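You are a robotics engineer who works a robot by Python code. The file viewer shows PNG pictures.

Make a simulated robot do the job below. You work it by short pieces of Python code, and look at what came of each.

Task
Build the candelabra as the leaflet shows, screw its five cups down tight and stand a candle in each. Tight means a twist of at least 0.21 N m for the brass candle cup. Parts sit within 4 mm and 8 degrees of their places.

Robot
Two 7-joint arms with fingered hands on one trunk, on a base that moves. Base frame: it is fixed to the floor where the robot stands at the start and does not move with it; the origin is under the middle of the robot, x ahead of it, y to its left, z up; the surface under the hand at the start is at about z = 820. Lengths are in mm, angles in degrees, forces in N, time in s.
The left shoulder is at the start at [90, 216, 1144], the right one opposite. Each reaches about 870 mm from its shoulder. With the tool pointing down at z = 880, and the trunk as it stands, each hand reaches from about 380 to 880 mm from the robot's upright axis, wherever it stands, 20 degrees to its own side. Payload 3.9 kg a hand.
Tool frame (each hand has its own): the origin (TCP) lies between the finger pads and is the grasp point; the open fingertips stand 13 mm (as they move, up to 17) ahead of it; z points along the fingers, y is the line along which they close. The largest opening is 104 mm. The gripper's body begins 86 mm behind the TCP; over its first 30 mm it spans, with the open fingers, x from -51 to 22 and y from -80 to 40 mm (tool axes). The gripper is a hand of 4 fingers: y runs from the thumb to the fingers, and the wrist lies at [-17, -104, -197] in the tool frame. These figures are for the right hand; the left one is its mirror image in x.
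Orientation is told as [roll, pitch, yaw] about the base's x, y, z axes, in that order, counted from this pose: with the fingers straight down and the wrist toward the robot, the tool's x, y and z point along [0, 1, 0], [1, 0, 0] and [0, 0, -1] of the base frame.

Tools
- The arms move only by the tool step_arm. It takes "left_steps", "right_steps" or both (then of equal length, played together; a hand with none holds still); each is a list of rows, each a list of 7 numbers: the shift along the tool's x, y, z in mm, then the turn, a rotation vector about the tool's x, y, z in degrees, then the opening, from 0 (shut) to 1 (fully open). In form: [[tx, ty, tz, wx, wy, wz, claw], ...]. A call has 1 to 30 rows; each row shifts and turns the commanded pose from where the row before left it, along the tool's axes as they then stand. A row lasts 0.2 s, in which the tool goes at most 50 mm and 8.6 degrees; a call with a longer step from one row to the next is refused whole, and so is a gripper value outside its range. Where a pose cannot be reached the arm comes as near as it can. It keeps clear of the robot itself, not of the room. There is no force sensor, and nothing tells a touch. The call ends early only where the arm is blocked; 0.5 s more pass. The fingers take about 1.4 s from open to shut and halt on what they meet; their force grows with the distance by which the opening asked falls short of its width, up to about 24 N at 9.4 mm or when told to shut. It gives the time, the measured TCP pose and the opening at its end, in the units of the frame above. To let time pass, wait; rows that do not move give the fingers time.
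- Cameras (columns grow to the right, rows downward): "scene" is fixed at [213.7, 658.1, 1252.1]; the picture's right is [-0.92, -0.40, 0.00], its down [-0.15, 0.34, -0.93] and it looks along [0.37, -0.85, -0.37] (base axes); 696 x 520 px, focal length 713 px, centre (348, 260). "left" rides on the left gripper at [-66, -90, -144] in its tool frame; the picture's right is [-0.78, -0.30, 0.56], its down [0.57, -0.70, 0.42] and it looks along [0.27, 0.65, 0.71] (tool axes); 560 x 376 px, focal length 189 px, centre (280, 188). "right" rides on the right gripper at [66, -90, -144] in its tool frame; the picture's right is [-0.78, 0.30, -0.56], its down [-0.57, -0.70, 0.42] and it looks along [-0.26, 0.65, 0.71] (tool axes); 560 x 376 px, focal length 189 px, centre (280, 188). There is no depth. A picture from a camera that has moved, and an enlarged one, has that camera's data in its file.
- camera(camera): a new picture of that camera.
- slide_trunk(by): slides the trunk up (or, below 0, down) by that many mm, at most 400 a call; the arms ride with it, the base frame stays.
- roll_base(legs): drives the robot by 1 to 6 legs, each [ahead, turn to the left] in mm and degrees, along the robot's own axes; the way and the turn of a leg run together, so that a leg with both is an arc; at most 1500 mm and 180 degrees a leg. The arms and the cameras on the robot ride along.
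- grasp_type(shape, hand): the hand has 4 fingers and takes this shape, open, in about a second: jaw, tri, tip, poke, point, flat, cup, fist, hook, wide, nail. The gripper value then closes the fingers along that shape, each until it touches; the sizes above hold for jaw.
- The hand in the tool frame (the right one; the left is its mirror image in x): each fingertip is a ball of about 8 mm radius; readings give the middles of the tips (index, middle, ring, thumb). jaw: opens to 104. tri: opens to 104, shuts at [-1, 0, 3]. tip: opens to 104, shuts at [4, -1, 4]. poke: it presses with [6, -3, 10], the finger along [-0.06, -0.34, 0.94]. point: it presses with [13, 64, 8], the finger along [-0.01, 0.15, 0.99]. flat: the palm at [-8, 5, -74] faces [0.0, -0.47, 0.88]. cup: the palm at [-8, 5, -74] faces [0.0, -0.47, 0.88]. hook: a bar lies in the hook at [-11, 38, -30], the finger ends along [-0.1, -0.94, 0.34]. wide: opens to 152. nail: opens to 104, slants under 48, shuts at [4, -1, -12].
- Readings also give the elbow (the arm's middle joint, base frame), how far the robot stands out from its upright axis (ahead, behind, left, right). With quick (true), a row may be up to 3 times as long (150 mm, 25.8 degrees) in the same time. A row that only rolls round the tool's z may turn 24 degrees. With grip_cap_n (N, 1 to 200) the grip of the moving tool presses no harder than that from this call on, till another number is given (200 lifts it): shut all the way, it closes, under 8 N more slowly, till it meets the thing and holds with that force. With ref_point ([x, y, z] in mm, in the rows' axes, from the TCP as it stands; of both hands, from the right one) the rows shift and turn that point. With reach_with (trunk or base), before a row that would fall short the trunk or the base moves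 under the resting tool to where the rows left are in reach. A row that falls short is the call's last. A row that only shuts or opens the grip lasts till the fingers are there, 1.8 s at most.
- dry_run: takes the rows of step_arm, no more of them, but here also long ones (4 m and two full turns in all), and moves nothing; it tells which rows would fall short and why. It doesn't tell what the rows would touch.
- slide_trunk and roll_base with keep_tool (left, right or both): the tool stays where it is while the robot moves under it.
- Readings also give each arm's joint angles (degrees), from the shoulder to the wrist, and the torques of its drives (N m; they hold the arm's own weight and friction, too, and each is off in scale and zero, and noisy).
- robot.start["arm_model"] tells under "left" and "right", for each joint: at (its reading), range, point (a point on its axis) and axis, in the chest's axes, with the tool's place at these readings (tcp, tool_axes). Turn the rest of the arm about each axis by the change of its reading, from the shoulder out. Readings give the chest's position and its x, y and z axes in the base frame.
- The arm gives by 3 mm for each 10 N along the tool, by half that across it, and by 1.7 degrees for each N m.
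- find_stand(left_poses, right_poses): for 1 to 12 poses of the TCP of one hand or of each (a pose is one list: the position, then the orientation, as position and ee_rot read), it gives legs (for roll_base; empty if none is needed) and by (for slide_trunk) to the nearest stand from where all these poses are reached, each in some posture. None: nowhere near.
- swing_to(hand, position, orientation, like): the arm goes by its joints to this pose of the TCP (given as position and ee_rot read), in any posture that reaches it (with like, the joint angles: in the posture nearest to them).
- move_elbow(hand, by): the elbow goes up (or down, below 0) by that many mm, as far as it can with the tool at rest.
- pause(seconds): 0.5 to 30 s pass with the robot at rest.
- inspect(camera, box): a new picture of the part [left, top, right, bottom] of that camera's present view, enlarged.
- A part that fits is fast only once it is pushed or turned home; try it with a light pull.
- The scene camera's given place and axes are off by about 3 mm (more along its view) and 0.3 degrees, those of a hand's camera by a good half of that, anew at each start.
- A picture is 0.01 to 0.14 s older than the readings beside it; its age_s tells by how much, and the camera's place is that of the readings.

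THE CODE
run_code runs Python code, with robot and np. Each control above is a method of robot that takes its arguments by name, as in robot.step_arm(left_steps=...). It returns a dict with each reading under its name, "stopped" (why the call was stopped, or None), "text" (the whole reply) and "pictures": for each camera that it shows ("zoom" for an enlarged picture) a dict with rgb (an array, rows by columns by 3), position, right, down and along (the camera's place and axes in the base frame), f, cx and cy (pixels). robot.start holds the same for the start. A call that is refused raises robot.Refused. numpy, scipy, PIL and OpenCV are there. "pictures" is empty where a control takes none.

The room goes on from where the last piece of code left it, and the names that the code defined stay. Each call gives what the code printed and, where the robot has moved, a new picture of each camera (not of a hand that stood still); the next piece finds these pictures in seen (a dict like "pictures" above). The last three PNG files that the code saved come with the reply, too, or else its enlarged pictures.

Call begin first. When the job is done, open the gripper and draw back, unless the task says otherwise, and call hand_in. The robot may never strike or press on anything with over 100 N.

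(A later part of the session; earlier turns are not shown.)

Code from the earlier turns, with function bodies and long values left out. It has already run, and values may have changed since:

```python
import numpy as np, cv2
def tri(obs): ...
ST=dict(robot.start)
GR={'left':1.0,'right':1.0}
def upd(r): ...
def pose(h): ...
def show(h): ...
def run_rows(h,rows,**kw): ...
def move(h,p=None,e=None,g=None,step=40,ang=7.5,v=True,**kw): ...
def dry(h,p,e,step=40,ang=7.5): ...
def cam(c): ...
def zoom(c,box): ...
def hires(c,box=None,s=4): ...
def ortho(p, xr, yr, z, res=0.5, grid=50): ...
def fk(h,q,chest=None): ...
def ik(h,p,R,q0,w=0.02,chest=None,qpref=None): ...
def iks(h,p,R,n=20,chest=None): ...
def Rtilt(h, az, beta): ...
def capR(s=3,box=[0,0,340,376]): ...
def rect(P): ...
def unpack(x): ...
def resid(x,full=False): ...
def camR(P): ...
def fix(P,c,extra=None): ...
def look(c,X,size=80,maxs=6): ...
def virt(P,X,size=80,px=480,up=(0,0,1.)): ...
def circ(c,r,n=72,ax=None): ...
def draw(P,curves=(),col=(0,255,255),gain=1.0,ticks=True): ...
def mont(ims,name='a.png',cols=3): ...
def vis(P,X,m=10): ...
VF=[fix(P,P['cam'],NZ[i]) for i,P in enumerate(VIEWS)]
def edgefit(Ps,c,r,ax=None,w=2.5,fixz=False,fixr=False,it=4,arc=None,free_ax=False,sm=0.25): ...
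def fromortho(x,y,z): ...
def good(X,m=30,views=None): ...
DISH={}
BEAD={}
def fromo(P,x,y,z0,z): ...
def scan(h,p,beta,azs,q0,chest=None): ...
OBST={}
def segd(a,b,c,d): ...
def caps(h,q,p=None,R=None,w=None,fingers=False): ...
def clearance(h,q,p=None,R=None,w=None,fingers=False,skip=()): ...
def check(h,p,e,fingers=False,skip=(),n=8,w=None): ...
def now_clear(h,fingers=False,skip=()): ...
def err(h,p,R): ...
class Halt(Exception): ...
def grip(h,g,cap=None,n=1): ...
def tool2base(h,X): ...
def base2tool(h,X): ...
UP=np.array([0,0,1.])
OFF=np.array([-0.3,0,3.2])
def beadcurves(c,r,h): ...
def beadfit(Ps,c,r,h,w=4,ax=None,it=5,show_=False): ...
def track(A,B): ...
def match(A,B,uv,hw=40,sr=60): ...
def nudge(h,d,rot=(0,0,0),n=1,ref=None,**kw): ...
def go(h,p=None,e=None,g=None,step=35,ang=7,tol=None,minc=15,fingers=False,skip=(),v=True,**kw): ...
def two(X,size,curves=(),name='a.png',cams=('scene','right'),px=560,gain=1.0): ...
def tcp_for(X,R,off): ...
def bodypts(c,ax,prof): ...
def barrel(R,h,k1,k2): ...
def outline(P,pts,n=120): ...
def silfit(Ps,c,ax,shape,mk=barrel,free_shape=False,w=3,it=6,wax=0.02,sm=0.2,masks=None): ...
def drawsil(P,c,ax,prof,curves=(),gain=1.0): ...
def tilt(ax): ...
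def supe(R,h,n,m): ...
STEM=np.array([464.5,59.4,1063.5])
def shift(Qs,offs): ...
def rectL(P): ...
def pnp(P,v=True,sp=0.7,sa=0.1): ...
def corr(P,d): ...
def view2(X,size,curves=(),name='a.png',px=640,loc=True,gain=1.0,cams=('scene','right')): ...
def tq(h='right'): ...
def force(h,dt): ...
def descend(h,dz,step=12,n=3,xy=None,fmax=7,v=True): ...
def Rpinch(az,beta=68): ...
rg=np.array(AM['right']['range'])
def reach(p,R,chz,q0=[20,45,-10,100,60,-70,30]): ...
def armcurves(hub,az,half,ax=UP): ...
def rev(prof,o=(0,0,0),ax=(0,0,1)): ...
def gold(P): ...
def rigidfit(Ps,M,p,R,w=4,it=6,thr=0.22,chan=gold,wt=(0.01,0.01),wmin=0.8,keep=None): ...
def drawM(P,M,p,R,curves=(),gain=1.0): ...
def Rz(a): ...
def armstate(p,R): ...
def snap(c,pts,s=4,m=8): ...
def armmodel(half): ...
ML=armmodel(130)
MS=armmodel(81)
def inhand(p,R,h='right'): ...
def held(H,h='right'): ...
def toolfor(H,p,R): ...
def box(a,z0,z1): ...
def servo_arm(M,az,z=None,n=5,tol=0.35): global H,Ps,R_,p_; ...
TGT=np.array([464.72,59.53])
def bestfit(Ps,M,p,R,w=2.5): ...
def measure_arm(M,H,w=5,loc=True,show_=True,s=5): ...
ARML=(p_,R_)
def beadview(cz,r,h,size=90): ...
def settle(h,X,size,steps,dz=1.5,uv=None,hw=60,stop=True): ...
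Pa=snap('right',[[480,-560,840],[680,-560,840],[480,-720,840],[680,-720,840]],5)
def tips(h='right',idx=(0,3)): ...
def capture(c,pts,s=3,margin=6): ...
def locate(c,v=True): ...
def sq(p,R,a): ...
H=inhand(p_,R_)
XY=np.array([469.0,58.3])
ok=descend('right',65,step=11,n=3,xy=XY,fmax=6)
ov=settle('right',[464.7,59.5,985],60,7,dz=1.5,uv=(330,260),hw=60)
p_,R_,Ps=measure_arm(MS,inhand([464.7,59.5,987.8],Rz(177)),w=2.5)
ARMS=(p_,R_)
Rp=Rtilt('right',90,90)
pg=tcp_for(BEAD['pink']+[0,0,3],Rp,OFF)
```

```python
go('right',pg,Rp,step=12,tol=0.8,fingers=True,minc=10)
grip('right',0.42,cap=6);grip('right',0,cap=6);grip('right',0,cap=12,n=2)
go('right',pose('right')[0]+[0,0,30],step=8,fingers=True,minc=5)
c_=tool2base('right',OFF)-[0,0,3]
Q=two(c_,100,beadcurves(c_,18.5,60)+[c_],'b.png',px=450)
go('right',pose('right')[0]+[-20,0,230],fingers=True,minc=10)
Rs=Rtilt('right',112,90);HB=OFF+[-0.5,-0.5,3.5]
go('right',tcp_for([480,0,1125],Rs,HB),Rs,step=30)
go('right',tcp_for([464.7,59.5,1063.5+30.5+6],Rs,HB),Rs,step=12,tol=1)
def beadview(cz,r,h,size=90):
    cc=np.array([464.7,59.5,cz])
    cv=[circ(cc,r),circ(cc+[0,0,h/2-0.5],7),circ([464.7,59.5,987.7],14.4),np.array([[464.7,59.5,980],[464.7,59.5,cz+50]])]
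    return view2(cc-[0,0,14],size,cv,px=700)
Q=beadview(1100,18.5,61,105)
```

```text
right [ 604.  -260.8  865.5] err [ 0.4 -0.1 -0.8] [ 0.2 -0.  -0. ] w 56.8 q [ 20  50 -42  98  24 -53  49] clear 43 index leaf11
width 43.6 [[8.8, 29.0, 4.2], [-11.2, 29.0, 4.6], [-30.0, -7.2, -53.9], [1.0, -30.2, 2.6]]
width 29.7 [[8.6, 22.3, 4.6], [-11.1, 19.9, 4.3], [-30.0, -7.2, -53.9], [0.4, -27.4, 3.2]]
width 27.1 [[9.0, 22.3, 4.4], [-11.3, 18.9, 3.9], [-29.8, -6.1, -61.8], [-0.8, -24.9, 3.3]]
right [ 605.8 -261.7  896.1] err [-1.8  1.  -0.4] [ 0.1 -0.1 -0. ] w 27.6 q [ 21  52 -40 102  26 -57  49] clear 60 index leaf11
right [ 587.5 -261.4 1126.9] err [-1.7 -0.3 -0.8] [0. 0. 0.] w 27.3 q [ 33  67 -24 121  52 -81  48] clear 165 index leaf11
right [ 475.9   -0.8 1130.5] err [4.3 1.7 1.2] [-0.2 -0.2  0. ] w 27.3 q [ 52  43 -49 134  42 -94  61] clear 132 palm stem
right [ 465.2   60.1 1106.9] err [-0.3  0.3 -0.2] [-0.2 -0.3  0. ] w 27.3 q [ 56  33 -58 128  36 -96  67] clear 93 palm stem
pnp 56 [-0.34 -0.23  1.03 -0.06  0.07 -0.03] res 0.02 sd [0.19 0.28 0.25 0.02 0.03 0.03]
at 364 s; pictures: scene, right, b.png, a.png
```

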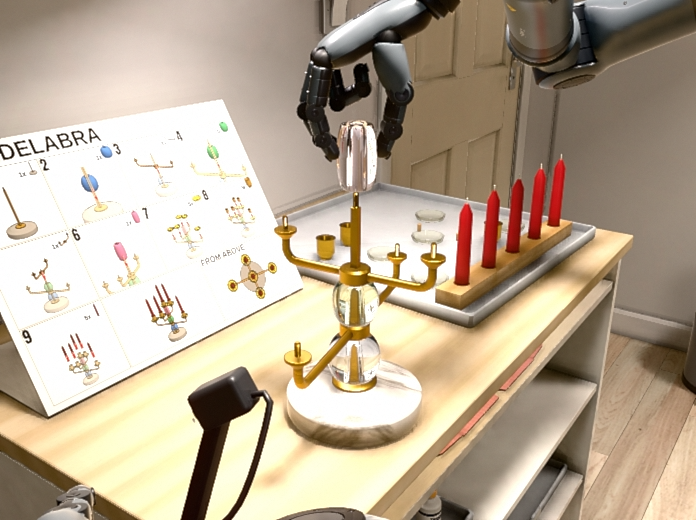

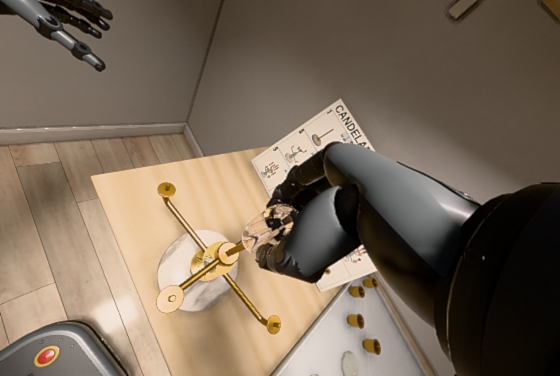

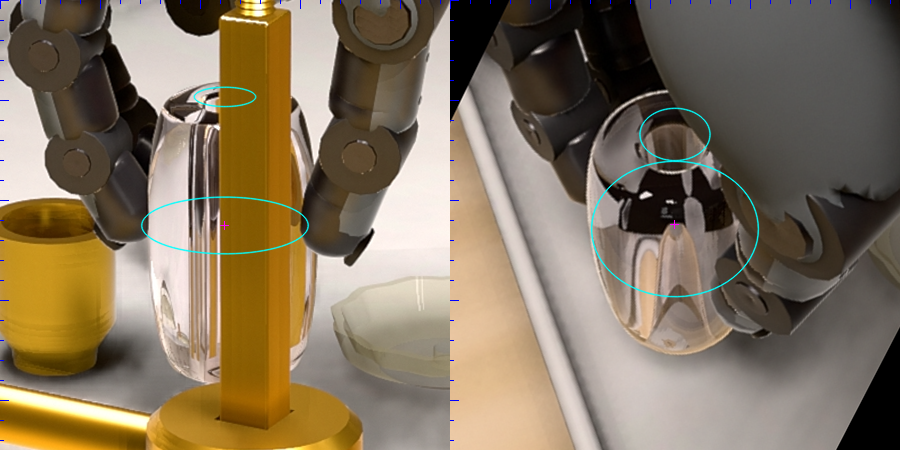

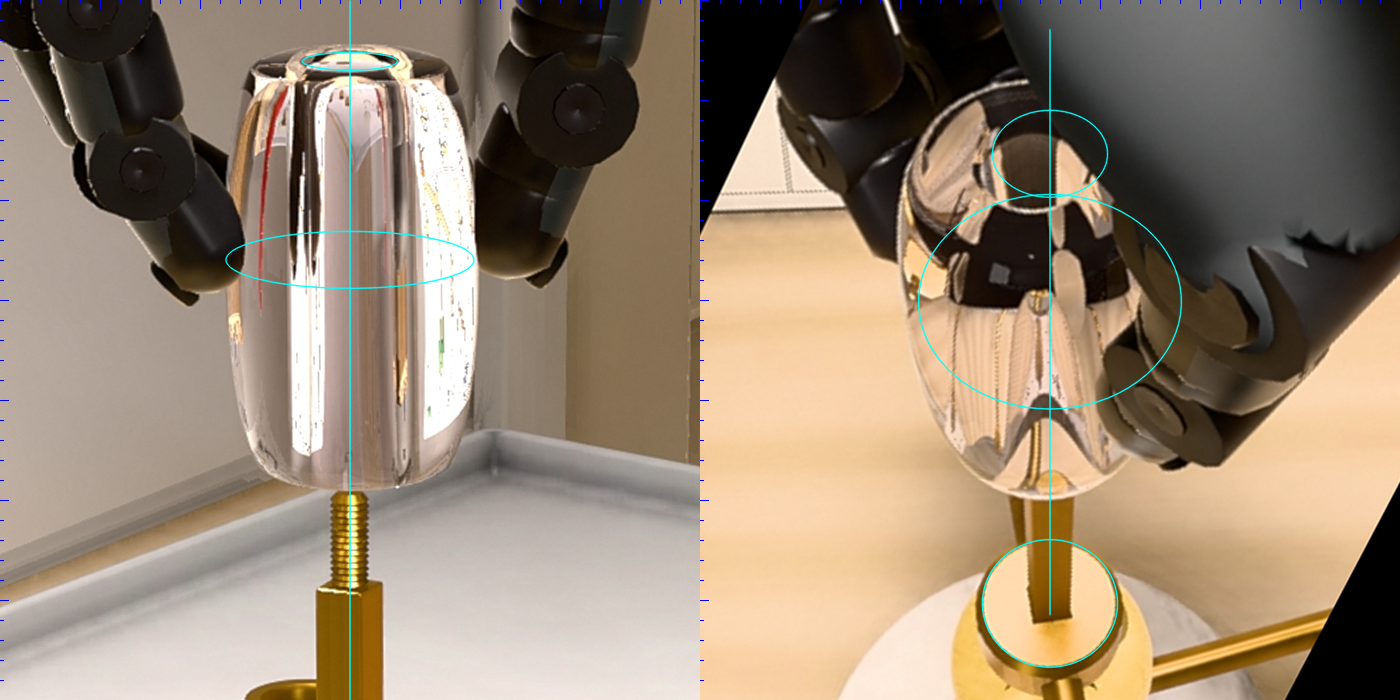

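```python
mk=[None,lambda E:(E[:,0]<400)|(E[:,1]>455)]
c_,a_,s_,q_=silfit(Q,[464.5,60.5,1099],[0,0.02,1],np.array([18.7,30.5,.08,.15]),free_shape=True,w=2,it=7,masks=mk);print(c_,tilt(a_),s_,q_)
mont([drawsil(P,c_,a_,barrel(*s_),[circ(c_+a_*s_[1],6.75,ax=a_),STEM]) for P in Q],'a.png')
```

```text
[ 463.56   61.37 1098.96] [0.17 1.67] [18.53 29.67  0.11  0.08] 0.8939393939393939
at 364 s; pictures: a.png
```

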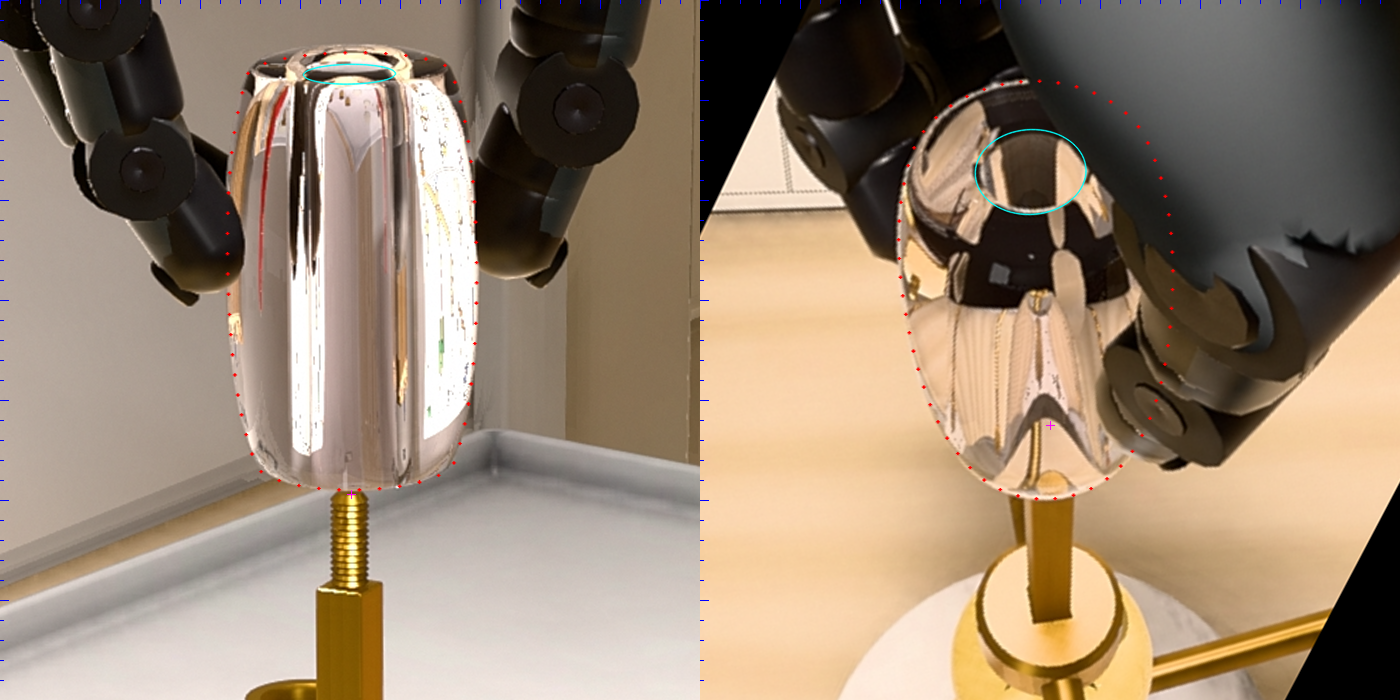

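```python
def upright(a): 
    k=np.cross(a,UP);return np.degrees(k)
nudge('right',np.r_[0.9*(TGT-c_[:2]),0],upright(a_)*0.9,ref=c_)
Q=beadview(1099.5,18.5,61,105)
c_,a_,s_,q_=silfit(Q,np.r_[TGT,1099.5],UP,np.array([18.55,30.2,.11,.1]),w=2,it=7,masks=mk);print(c_,tilt(a_),s_,q_)
mont([drawsil(P,c_,a_,barrel(*s_),[circ(c_+a_*s_[1],6.75,ax=a_),STEM]) for P in Q],'a.png')
b=c_-30*a_;print('bottom',b)
if np.linalg.norm(b[:2]-TGT)<0.9:
    XY=pose('right')[0][:2]
    ok=descend('right',18,step=9,n=3) and descend('right',12,step=3,n=2,fmax=4)
    Q=two([464.7,59.5,1060],90,[STEM],'b.png',px=450)
```

```text
pnp 60 [ 0.3  -0.47 -0.59 -0.02 -0.08 -0.05] res 0.03 sd [0.18 0.27 0.23 0.02 0.03 0.02]
[ 464.7    59.89 1099.72] [-0.06  0.35] [18.55 30.2   0.11  0.1 ] 0.8586387434554974
bottom [ 464.73   59.71 1069.72]
[ 466.3   58.8 1099.3] [ 0.3 -0.1 -1. ] 129 palm S-1
[ 467.4   57.7 1090. ] [-0.3 -0.7 -0. ] 120 palm S-1
[ 468.5   59.4 1087. ] [1.2 1.7 0.2] 116 palm S-1
[ 465.3   58.9 1084.2] [-1.2 -4.4 -1.4] 115 palm S-1
[ 465.8   59.7 1080.4] [1.  2.6 1.7] 111 palm S-1
[ 466.3   59.8 1076.7] [-0.8  1.  -0.1] 108 palm S-1
at 369 s; pictures: scene, right, a.png, b.png
```

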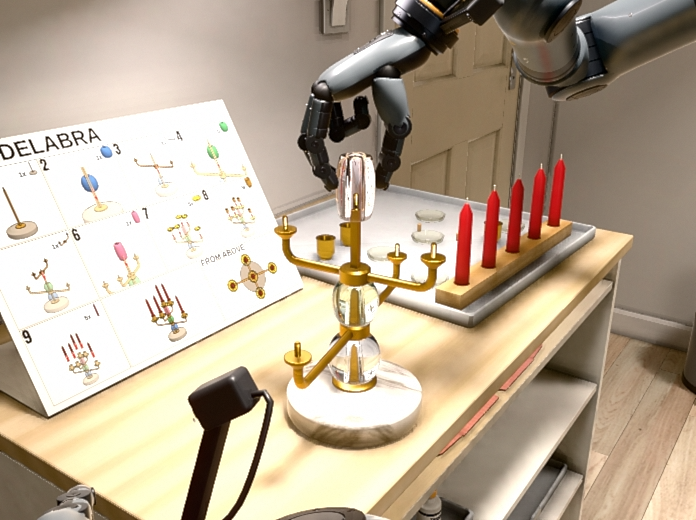

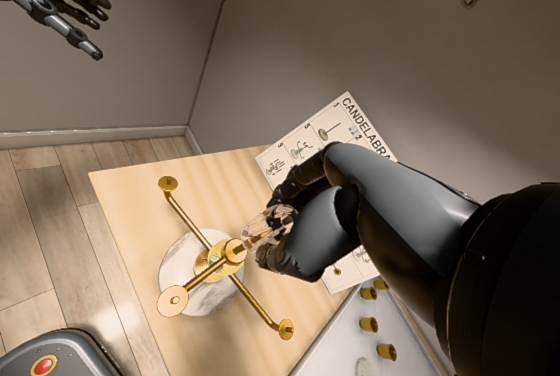

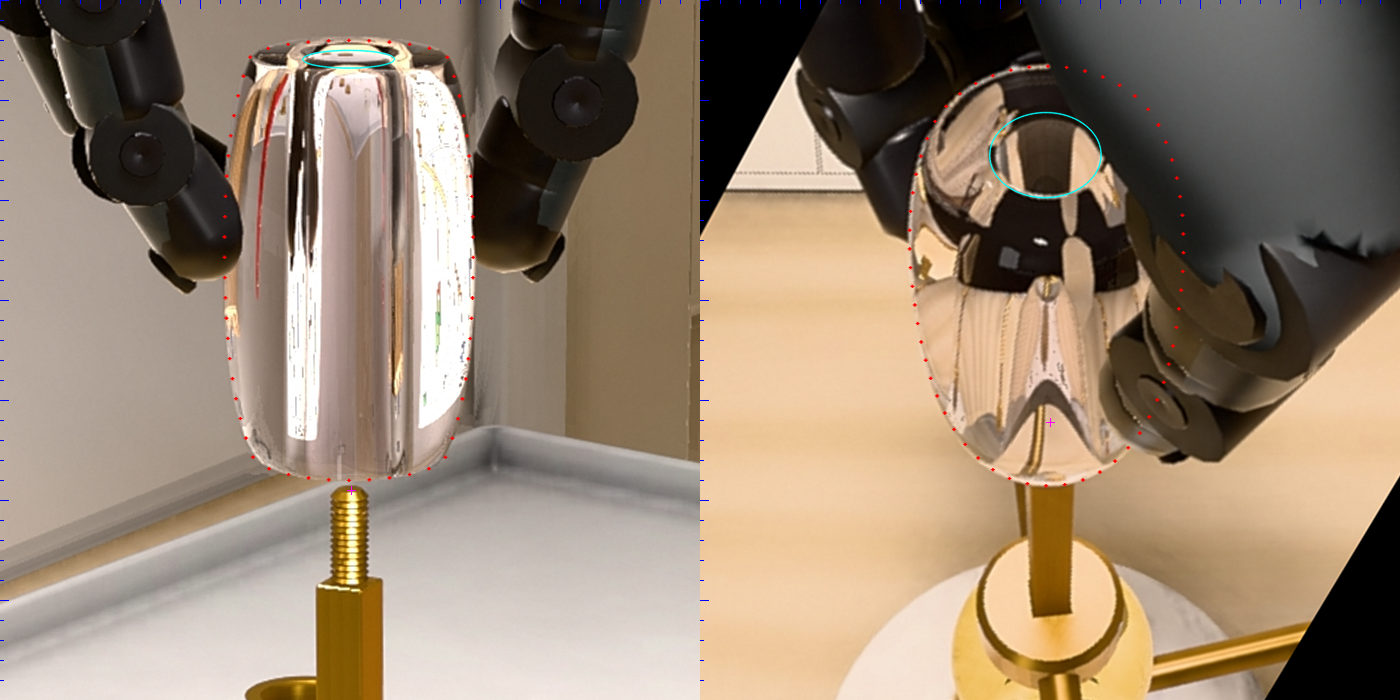

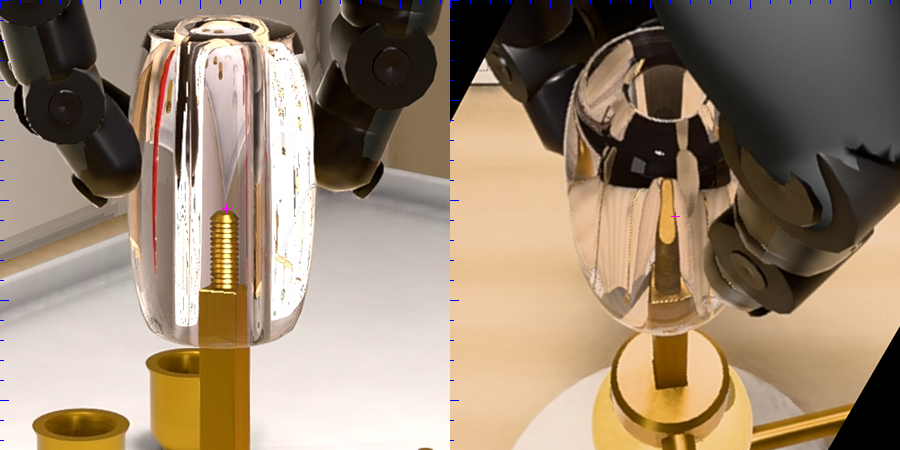

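```python
XY=np.array([466.5,58.7])
ok=descend('right',46,step=12,n=3,xy=XY,fmax=6);assert ok
ov=settle('right',[464.7,59.5,1000],70,7,dz=1.5,uv=(160,230),hw=60)
assert ov>1.5
nudge('right',[0,0,ov-0.7]);grip('right',0.4);grip('right',0.56)
go('right',pose('right')[0]+[0,0,70],step=12,skip=('stem',))
go('right',pose('right')[0]+[10,-20,40],skip=('stem',))
Q=two([464.7,59.5,1030],110,[STEM,circ([464.7,59.5,1048.3],7)],'a.png',px=600)
```

```text
[ 466.5   59.8 1066.1] [ 1.7  1.2 -0.4] 98 palm S-1
[ 465.7   58.8 1054.9] [ 0.9 -0.6 -0.2] 88 palm S-1
[ 465.8   59.  1043.5] [-1.4 -0.6 -1.2] 78 palm S-1
[ 467.8   58.6 1032.8] [1.7 0.1 0.7] 68 palm S-1
cmd 1.5 sunk 1.76 side 0.71 q 0.83 [466.8, 58.7, 1030.0] [ 0.2  1.8 -0.5]
cmd 3.0 sunk 2.30 side 0.32 q 0.90 [467.1, 57.9, 1029.3] [ 0.7 -1.3  0.8]
cmd 4.5 sunk 3.89 side 0.88 q 0.78 [465.6, 58.0, 1027.2] [0.7 0.2 0.9]
cmd 6.0 sunk 4.86 side 0.57 q 0.84 [465.7, 58.9, 1026.7] [ 0.4 -1.5  2.3]
cmd 7.5 sunk 4.84 side 0.05 q 0.92 [467.1, 58.2, 1026.0] [0.7 2.7 4.1]
width 41.2 [[8.7, 29.2, 4.0], [-10.5, 28.5, 3.8], [-30.1, -7.0, -53.8], [-0.1, -29.8, 2.9]]
width 57.8 [[9.5, 36.2, 4.0], [-11.6, 36.6, 4.1], [-30.1, -7.0, -53.8], [0.3, -36.4, 2.8]]
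right [ 467.    57.9 1097.4] err [ 0.4  0.3 -1.6] [0. 0. 0.] w 58.4 q [ 54  34 -58 129  34 -93  67] clear 127 palm S-1
right [ 476.2   38.8 1136.7] err [ 0.8 -0.9  0.7] [-0.  -0.2 -0.1] w 58.4 q [ 55  37 -52 130  40 -96  64] clear 153 upper cand1
at 381 s; pictures: scene, right, a.png
```

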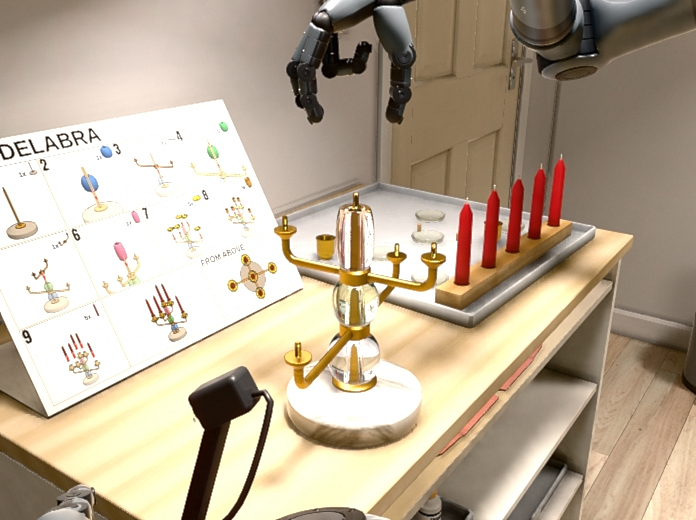

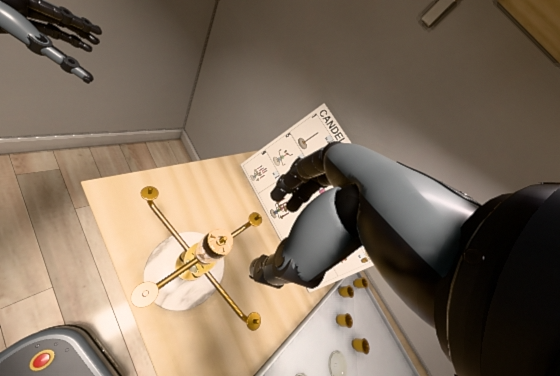

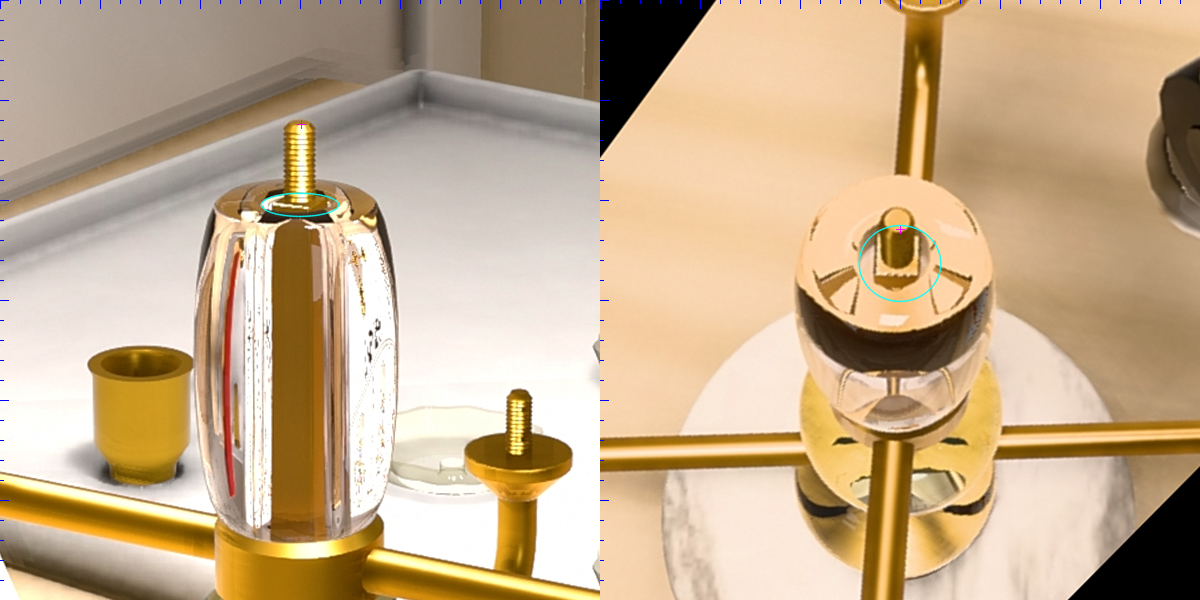

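```python
def fit_frame(show_=True,cams=('scene','right')):
    global ARML,ARMS,STUD
    pts=np.vstack([np.concatenate(ML)[::30]@ARML[1].T+ARML[0],np.concatenate(MS)[::30]@ARMS[1].T+ARMS[0],STEM])
    Ps=[snap(c,pts,5,10) for c in cams]
    Ps=[P if P['cam']=='scene' else corr(P,locate(P['cam'],False)) for P in Ps]
    out=[]
    for M,A in [(ML,ARML),(MS,ARMS)]:
        res_=[rigidfit(Ps,M,A[0],Rz(d)@A[1],w=2.5,it=7) for d in [-4,-2,0,2,4]];p_,R_,q_=max(res_,key=lambda a:a[2][0]*(1-a[2][1]));print(armstate(p_,R_),q_);out.append((p_,R_))
    ARML,ARMS=out
    STUD={'L+':ARML[0]+ARML[1]@[130,0,25.8],'L-':ARML[0]+ARML[1]@[-130,0,25.8],'S-':ARMS[0]+ARMS[1]@[81,0,25.8],'S+':ARMS[0]+ARMS[1]@[-81,0,25.8],'C':np.r_[TGT,1048.8]}
    print(STUD)
    if show_:
        ims=[]
        for P in Ps:
            Q=virt(P,[464.7,59.5,970],300,700);Q['rgb']=drawM(Q,ML,*ARML);ims.append(drawM(Q,MS,*ARMS))
        mont(ims,'a.png')
fit_frame()
OBST['pink']=([464.7,59.5,880],[464.7,59.5,1035],20)
DISH['d5']=edgefit([VF[9],VF[10],Pa],[428,-574,830],3.7,w=3,it=6)[0];print(DISH)
def azscan(X,azs,w,chz=None,beta=90,skip=(),q0=[20,50,-20,100,50,-70,40]):
    out=[]
    for az in azs:
        R=Rtilt('right',az,beta);p=tcp_for(X,R,OFF);ch=None if chz is None else np.array([0,0,chz])
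        q,e=ik('right',p,R,np.array(q0,float),w=0.03,chest=ch,qpref=np.array([30,50,-25,80,50,-50,30]))
        if chz is not None: sv=ST['chest position'];ST['chest position']=list(ch)
        c=clearance('right',q,p,R,w,True,skip)
        if chz is not None: ST['chest position']=sv
        out.append('%d:%s m%.0f c%.0f(%s)'%(az,'ok' if e<1.5 else 'X',np.min(np.minimum(q-rg[:,0],rg[:,1]-q)),c[0],c[1]))
    return ' | '.join(out)
for k,c_ in DISH.items(): print(k,azscan([c_[0],c_[1],837],[-20,10,40,70,100,130,160,190],72))
```

```text
hub [464.68  59.46 927.33] az 90.9 tilt [0.03 0.  ] (473, 0.09)
hub [464.29  60.31 987.8 ] az 175.9 tilt [-0.27  0.89] (439, 0.1)
{'L+': array([462.71, 189.45, 953.12]), 'L-': array([466.67, -70.52, 953.14]), 'S-': array([ 383.38,   66.52, 1013.13]), 'S+': array([ 544.96,   54.9 , 1014.06]), 'C': array([ 464.72,   59.53, 1048.8 ])}
{'d1': array([ 585.37, -351.28,  827.92]), 'd2': array([ 545.75, -458.83,  828.3 ]), 'd3': array([ 576.66, -575.2 ,  831.24]), 'd4': array([ 487.41, -284.52,  828.  ]), 'd5': array([ 429.37, -574.41,  826.98])}
d1 -20:ok m9 c33(fore) | 10:ok m20 c24(fore) | 40:ok m38 c17(fore) | 70:ok m51 c16(fore) | 100:ok m51 c27(fore) | 130:ok m60 c38(fore) | 160:ok m42 c46(fore) | 190:ok m24 c56(palm)
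d2 -20:ok m13 c31(fore) | 10:ok m27 c27(fore) | 40:ok m47 c16(fore) | 70:ok m51 c21(fore) | 100:ok m54 c26(cam) | 130:ok m57 c34(fore) | 160:ok m34 c49(fore) | 190:X m19 c56(palm)
d3 -20:ok m32 c56(palm) | 10:ok m43 c47(fore) | 40:ok m60 c31(fore) | 70:ok m68 c43(fore) | 100:ok m55 c42(fore) | 130:X m19 c56(palm) | 160:X m19 c56(palm) | 190:X m19 c56(palm)
d4 -20:ok m3 c6(palm) | 10:ok m9 c-18(wrist) | 40:ok m28 c-44(wrist) | 70:ok m31 c-23(wrist) | 100:ok m30 c-25(wrist) | 130:ok m33 c-11(wrist) | 160:ok m44 c-13(cam) | 190:ok m32 c17(index2)
d5 -20:ok m18 c18(wrist) | 10:ok m37 c-8(wrist) | 40:ok m46 c-16(wrist) | 70:ok m43 c-33(wrist) | 100:ok m48 c-25(cam) | 130:ok m45 c1(cam) | 160:ok m26 c42(cam) | 190:ok m14 c32(index)
at 381 s; pictures: a.png
```

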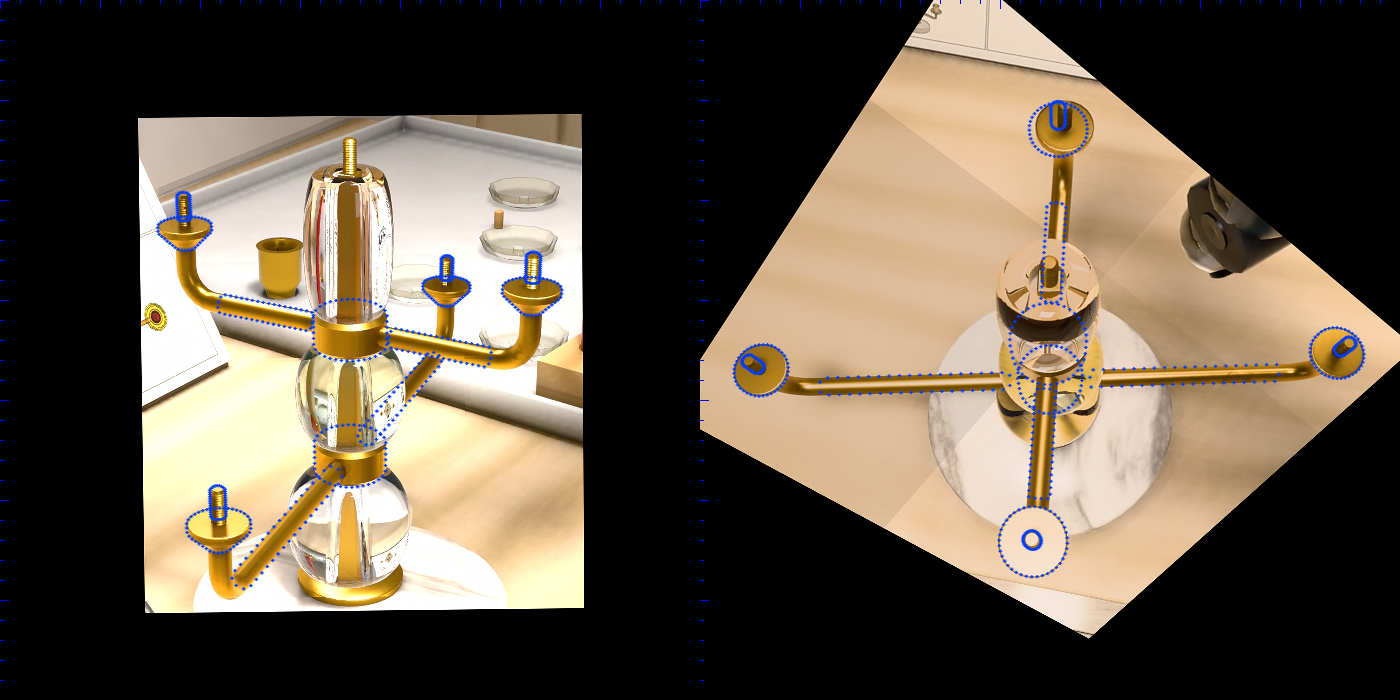

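```python
def dishcurves(b,ax=UP):
    "b: centre of the dish's underside"
    b=np.array(b,float);ax=np.array(ax,float);return [circ(b+4.3*ax,3.6,ax=ax),circ(b+12*ax,28.6,ax=ax)]
def hover_dish(k,az,via=True):
    global Rd,pg
    X=np.r_[DISH[k][:2],837.2];Rd=Rtilt('right',az,90);pg=tcp_for(X,Rd,[-0.4,0,4.1])
    go('right',np.r_[pg[:2],max(1090,pose('right')[0][2])],Rd,g=0.69,fingers=True,minc=8)
    go('right',pg+[0,0,35],Rd,step=25,tol=0.9,fingers=True,minc=8)
    b=np.r_[X[:2],827]
    return two(b+[0,0,10],100,dishcurves(b),'a.png',px=500)
go('right',[520,-100,1140],Rtilt('right',120,90))
Q=hover_dish('d1',130)
```

```text
right [ 520.9 -100.9 1139.2] err [-0.9  0.9  0.8] [ 0.3 -0.1 -0.2] w 58.4 q [ 42  57 -33 132  57 -82  38] clear 186 upper cand3
right [ 584.1 -348.3 1138.1] err [ 1.  -2.7  1.1] [-0.2  0.5  0.2] w 73.9 q [ 26  71  -7 104  88 -75 -14] clear 181 middle leaf11
right [ 584.9 -350.7  877.6] err [ 0.2 -0.3 -1.3] [-0.1  0.1 -0.4] w 73.7 q [ 16  54 -22  89  74 -54 -30] clear 58 cam cand1
at 390 s; pictures: scene, right, a.png
```

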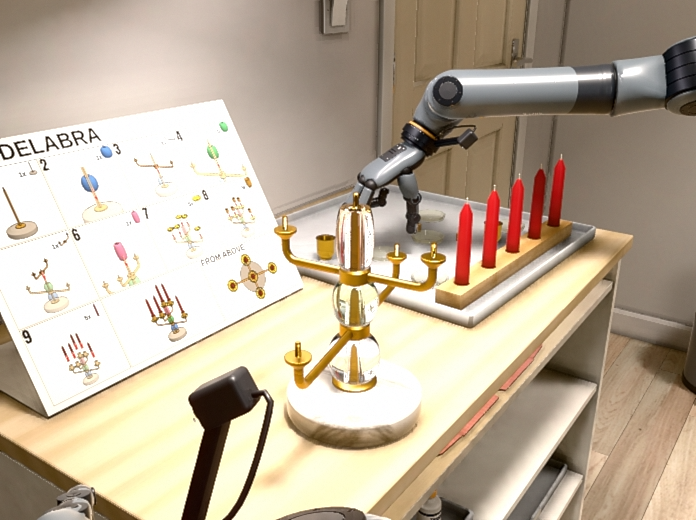

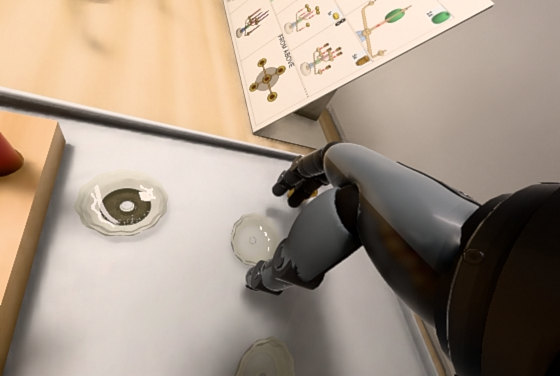

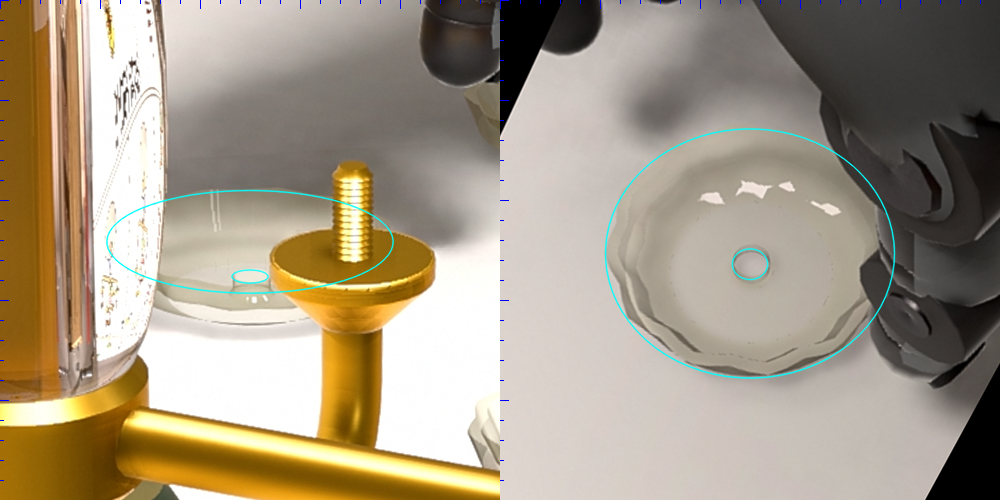

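```python
def take_dish(k,cap=6):
    go('right',pg+[0,0,10],Rd,step=10,tol=0.7,fingers=True,minc=8,v=False)
    d=pg-pose('right')[0];nudge('right',[0.4*d[0],0.4*d[1],-10+0.5*(d[2]+10)],n=3);show('right')
    grip('right',0.59,cap=5);grip('right',0,cap=cap,n=2)
    b=np.r_[DISH[k][:2],827]
    A=virt(look('right',b+[0,0,8],100),b+[0,0,8],90,450)
    nudge('right',[0,0,30],n=6);print(ST['right_grip_width'],ST['right_fingertips'])
    b2=tool2base('right',[-0.4,0,4.1+10.2])
    Qs=[virt(look(c,b2+[0,0,8],100),b2+[0,0,8],90,450) for c in('scene','right')]
    mont([draw(A,dishcurves(b))]+[draw(q,dishcurves(b2)) for q in Qs],'a.png')
take_dish('d1')
```

```text
right [ 585.7 -350.7  839.5] [ 0.   0.  39.8] w 73.7 q [ 16.5  51.  -23.8  83.8  73.2 -50.6 -33.3] elb [ 173.  -434.9 1117.2] t 391.8
width 61.7 [[9.7, 38.3, 3.9], [-10.9, 40.0, 3.8], [-30.1, -7.0, -53.8], [0.5, -39.3, 3.3]]
width 48.9 [[9.6, 30.7, 4.0], [-11.5, 30.7, 4.0], [-30.5, -7.2, -57.1], [-0.1, -35.2, 2.6]]
48.2 [[9.6, 30.7, 4.0], [-11.5, 30.7, 4.0], [-30.1, -5.1, -64.0], [-0.1, -35.2, 2.6]]
at 396 s; pictures: scene, right, a.png
```

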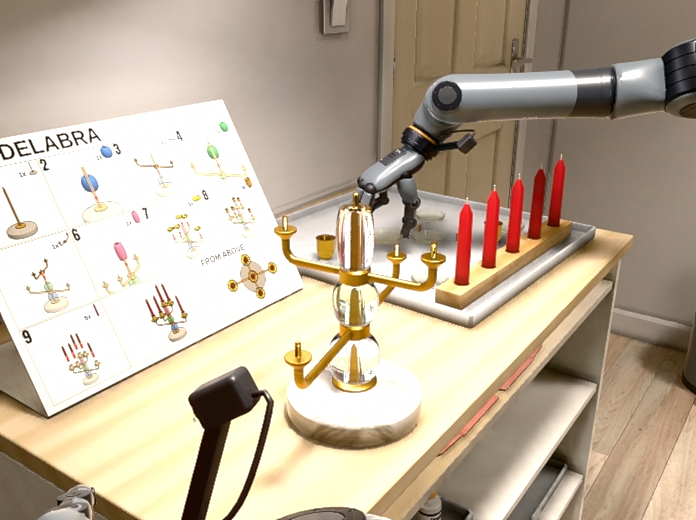

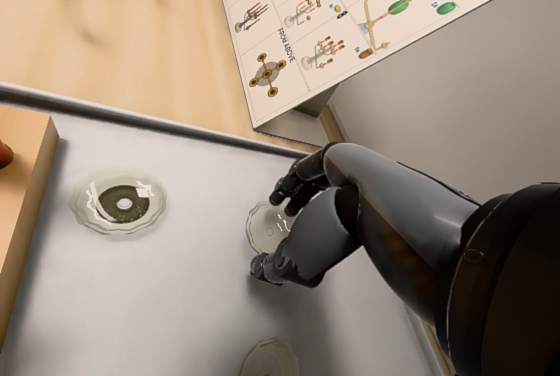

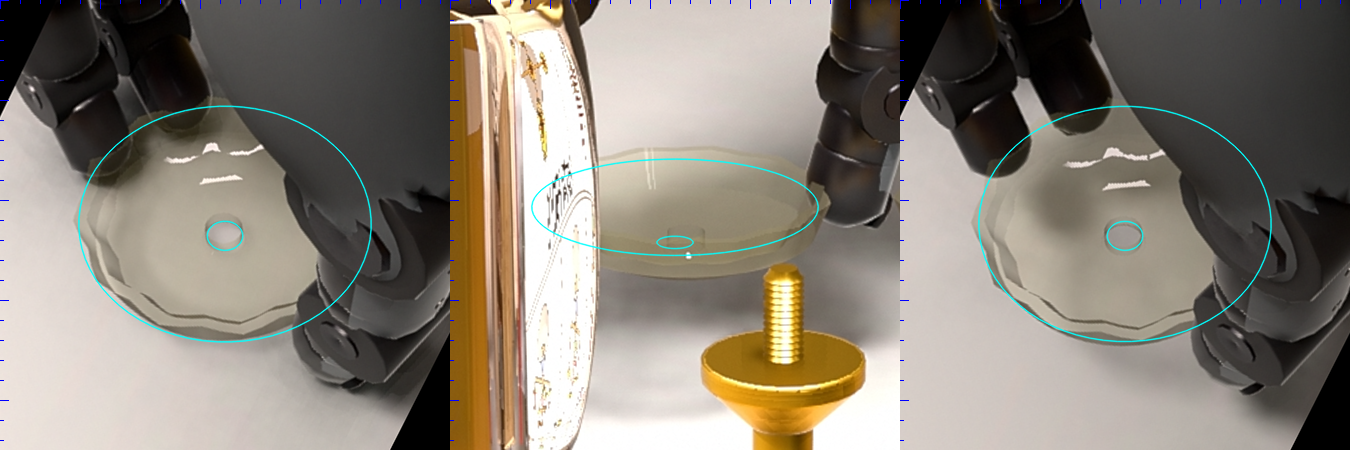

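```python
for k in STUD: print(k,azscan(STUD[k]+[0,0,10],[70,90,110,130,150,170,190],72,skip=('stem','pink','barL','barS','L1','L-1','S1','S-1')))
HD=np.array([-0.3,-2.2,12.8])
def carry(X,R,off,hz=1125,minc=10,skip=()):
    p=tcp_for(X,R,off);p0=pose('right')[0]
    go('right',np.r_[p0[:2],max(hz,p0[2])],fingers=True,minc=min(minc,now_clear('right',True)[0]-2),v=False)
    go('right',np.r_[p[:2],max(hz,p[2]+15)],R,step=30,fingers=True,minc=minc,skip=skip,v=False)
    go('right',p+[0,0,12],R,step=20,fingers=True,minc=minc,skip=skip,v=False,tol=1.2)
    go('right',p,R,step=6,tol=1.0,fingers=True,minc=None,skip=skip)
def dishview(k,dz,size=80):
    b=STUD[k]+[0,0,dz]
    return view2(b-[0,0,3],size,dishcurves(b)+[STUD[k]+[0,0,14.7],circ(STUD[k],11.7)],px=700)
Rs=Rtilt('right',120,90)
carry(STUD['L+']+[0,0,21],Rs,HD)
Q=dishview('L+',21)
```

```text
L+ 70:ok m8 c174(upper) | 90:ok m18 c147(upper) | 110:ok m26 c128(upper) | 130:ok m32 c117(upper) | 150:ok m36 c113(upper) | 170:ok m38 c117(upper) | 190:ok m34 c122(upper)
L- 70:ok m11 c133(ring) | 90:ok m16 c138(ring) | 110:ok m13 c139(wrist) | 130:ok m13 c126(thumb2) | 150:ok m16 c114(thumb2) | 170:ok m22 c110(thumb2) | 190:ok m30 c115(thumb2)
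S- 70:ok m3 c204(upper) | 90:ok m3 c114(upper) | 110:ok m12 c119(upper) | 130:ok m8 c121(upper) | 150:ok m8 c122(upper) | 170:ok m11 c128(upper) | 190:ok m17 c128(upper)
S+ 70:ok m7 c115(upper) | 90:ok m18 c114(upper) | 110:ok m30 c111(upper) | 130:ok m34 c118(upper) | 150:ok m37 c127(upper) | 170:ok m43 c129(upper) | 190:ok m34 c131(upper)
C 70:ok m3 c184(upper) | 90:ok m5 c114(upper) | 110:ok m18 c111(upper) | 130:ok m17 c121(upper) | 150:ok m19 c133(upper) | 170:ok m24 c138(upper) | 190:ok m32 c131(upper)
right [464.9 191.2 986.4] err [-0.4 -0.4  0.5] [ 0.1  0.3 -0.1] w 47.8 q [ 58  14 -76 102  25 -78  68] clear 15 thumb L1
pnp 43 [-0.37 -0.24 -0.04  0.04 -0.01 -0.11] res 0.02 sd [0.18 0.32 0.41 0.03 0.04 0.03]
at 407 s; pictures: scene, right, a.png
```

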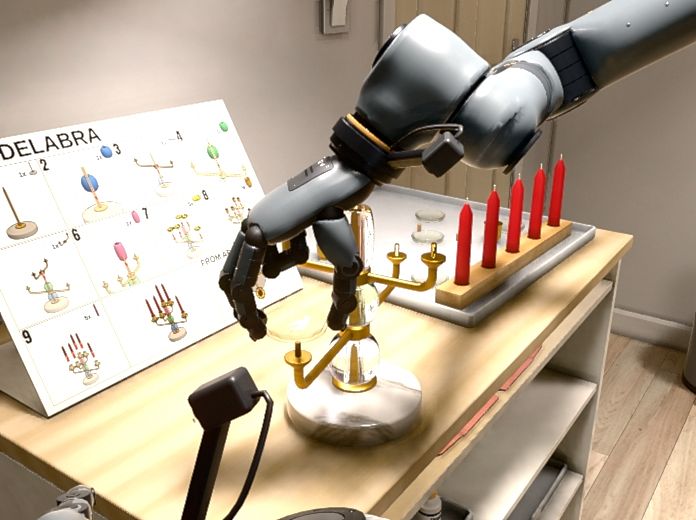

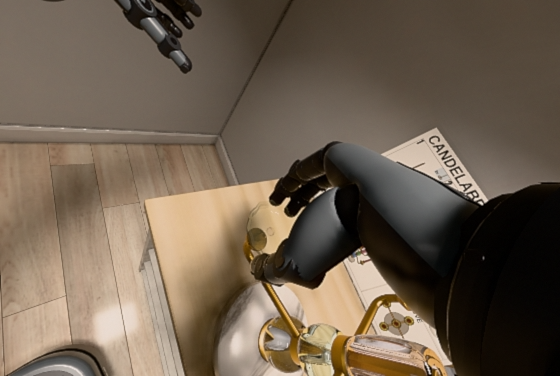

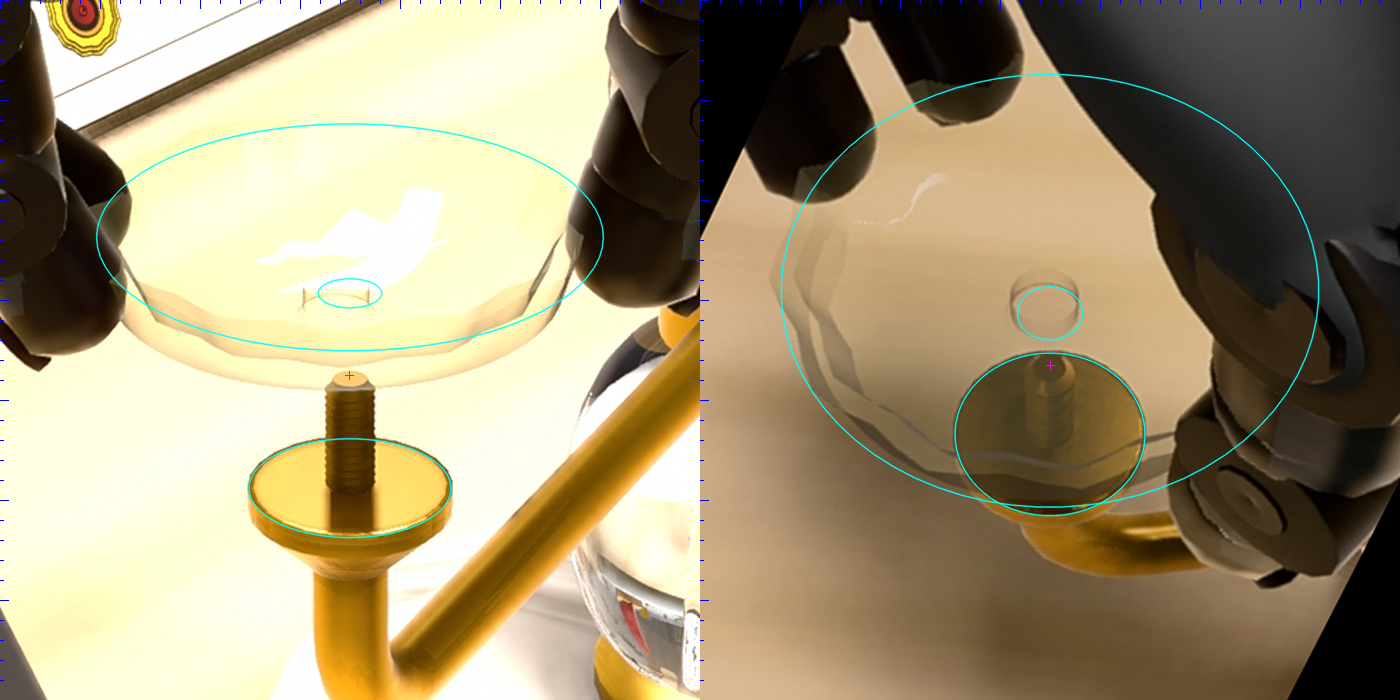

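```python
print(tri([(Q[0],336.5,283),(Q[1],344,297)]))
d=shift(Q,[1.6,0.67]);print(d)
nudge('right',0.9*d+[0,0,-3])
def dishview(k,dz,size=50,loc=True,gain=1.0):
    b=STUD[k]+[0,0,dz]
    Qs=view2(b-[0,0,3],size,[],px=600,loc=loc)
    ims=[]
    for q in Qs:
        im=q['rgb'].astype(np.float32);bl=cv2.GaussianBlur(im,(0,0),9);q2=dict(q);q2['rgb']=np.clip(0.8*bl+3*(im-bl)+10,0,255).astype(np.uint8)
        ims.append(draw(q2,[STUD[k]+[0,0,14.7],b+[0,0,3]]))
    mont(ims,'a.png');return Qs
Q=dishview('L+',18.5)
```

```text
(array([464.16, 189.93, 979.58]), array([0.02, 0.02]))
[-1.56 -0.47  0.  ]
pnp 46 [-0.04 -0.12  0.17 -0.09  0.09  0.03] res 0.03 sd [0.18 0.31 0.4  0.02 0.04 0.03]
at 407 s; pictures: scene, right, a.png
```

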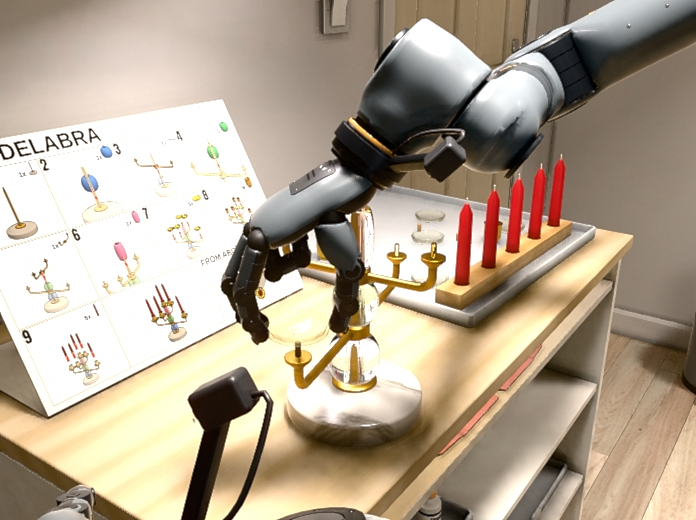

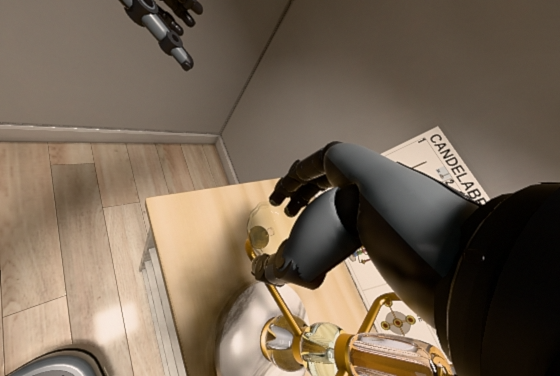

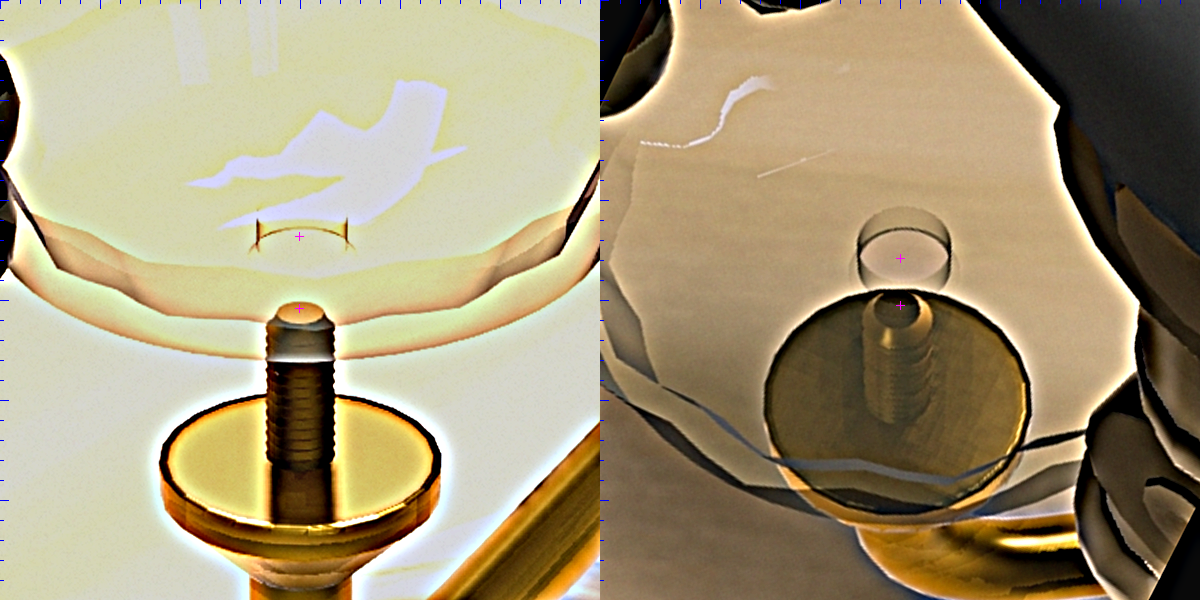

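```python
nudge('right',shift(Q,[-0.1,-0.5])+[0,0,-2])
t0=tq()
for i in range(4):
    nudge('right',[0,0,-3.5],n=2);print(ST['right_position'],force('right',tq()-t0)[:3].round(1),ST['right_grip_width'])
Q=dishview('L+',3,size=80,loc=False)
```

```text
[462.2, 190.5, 978.0] [-0.4  0.1  0.4] 48.0
[463.9, 191.0, 974.3] [ 0.4 -0.1  0.7] 47.8
[463.2, 191.1, 972.0] [0.5 0.3 0.6] 47.8
[464.0, 189.8, 967.0] [0.4 3.2 0.2] 47.8
at 411 s; pictures: scene, right, a.png
```

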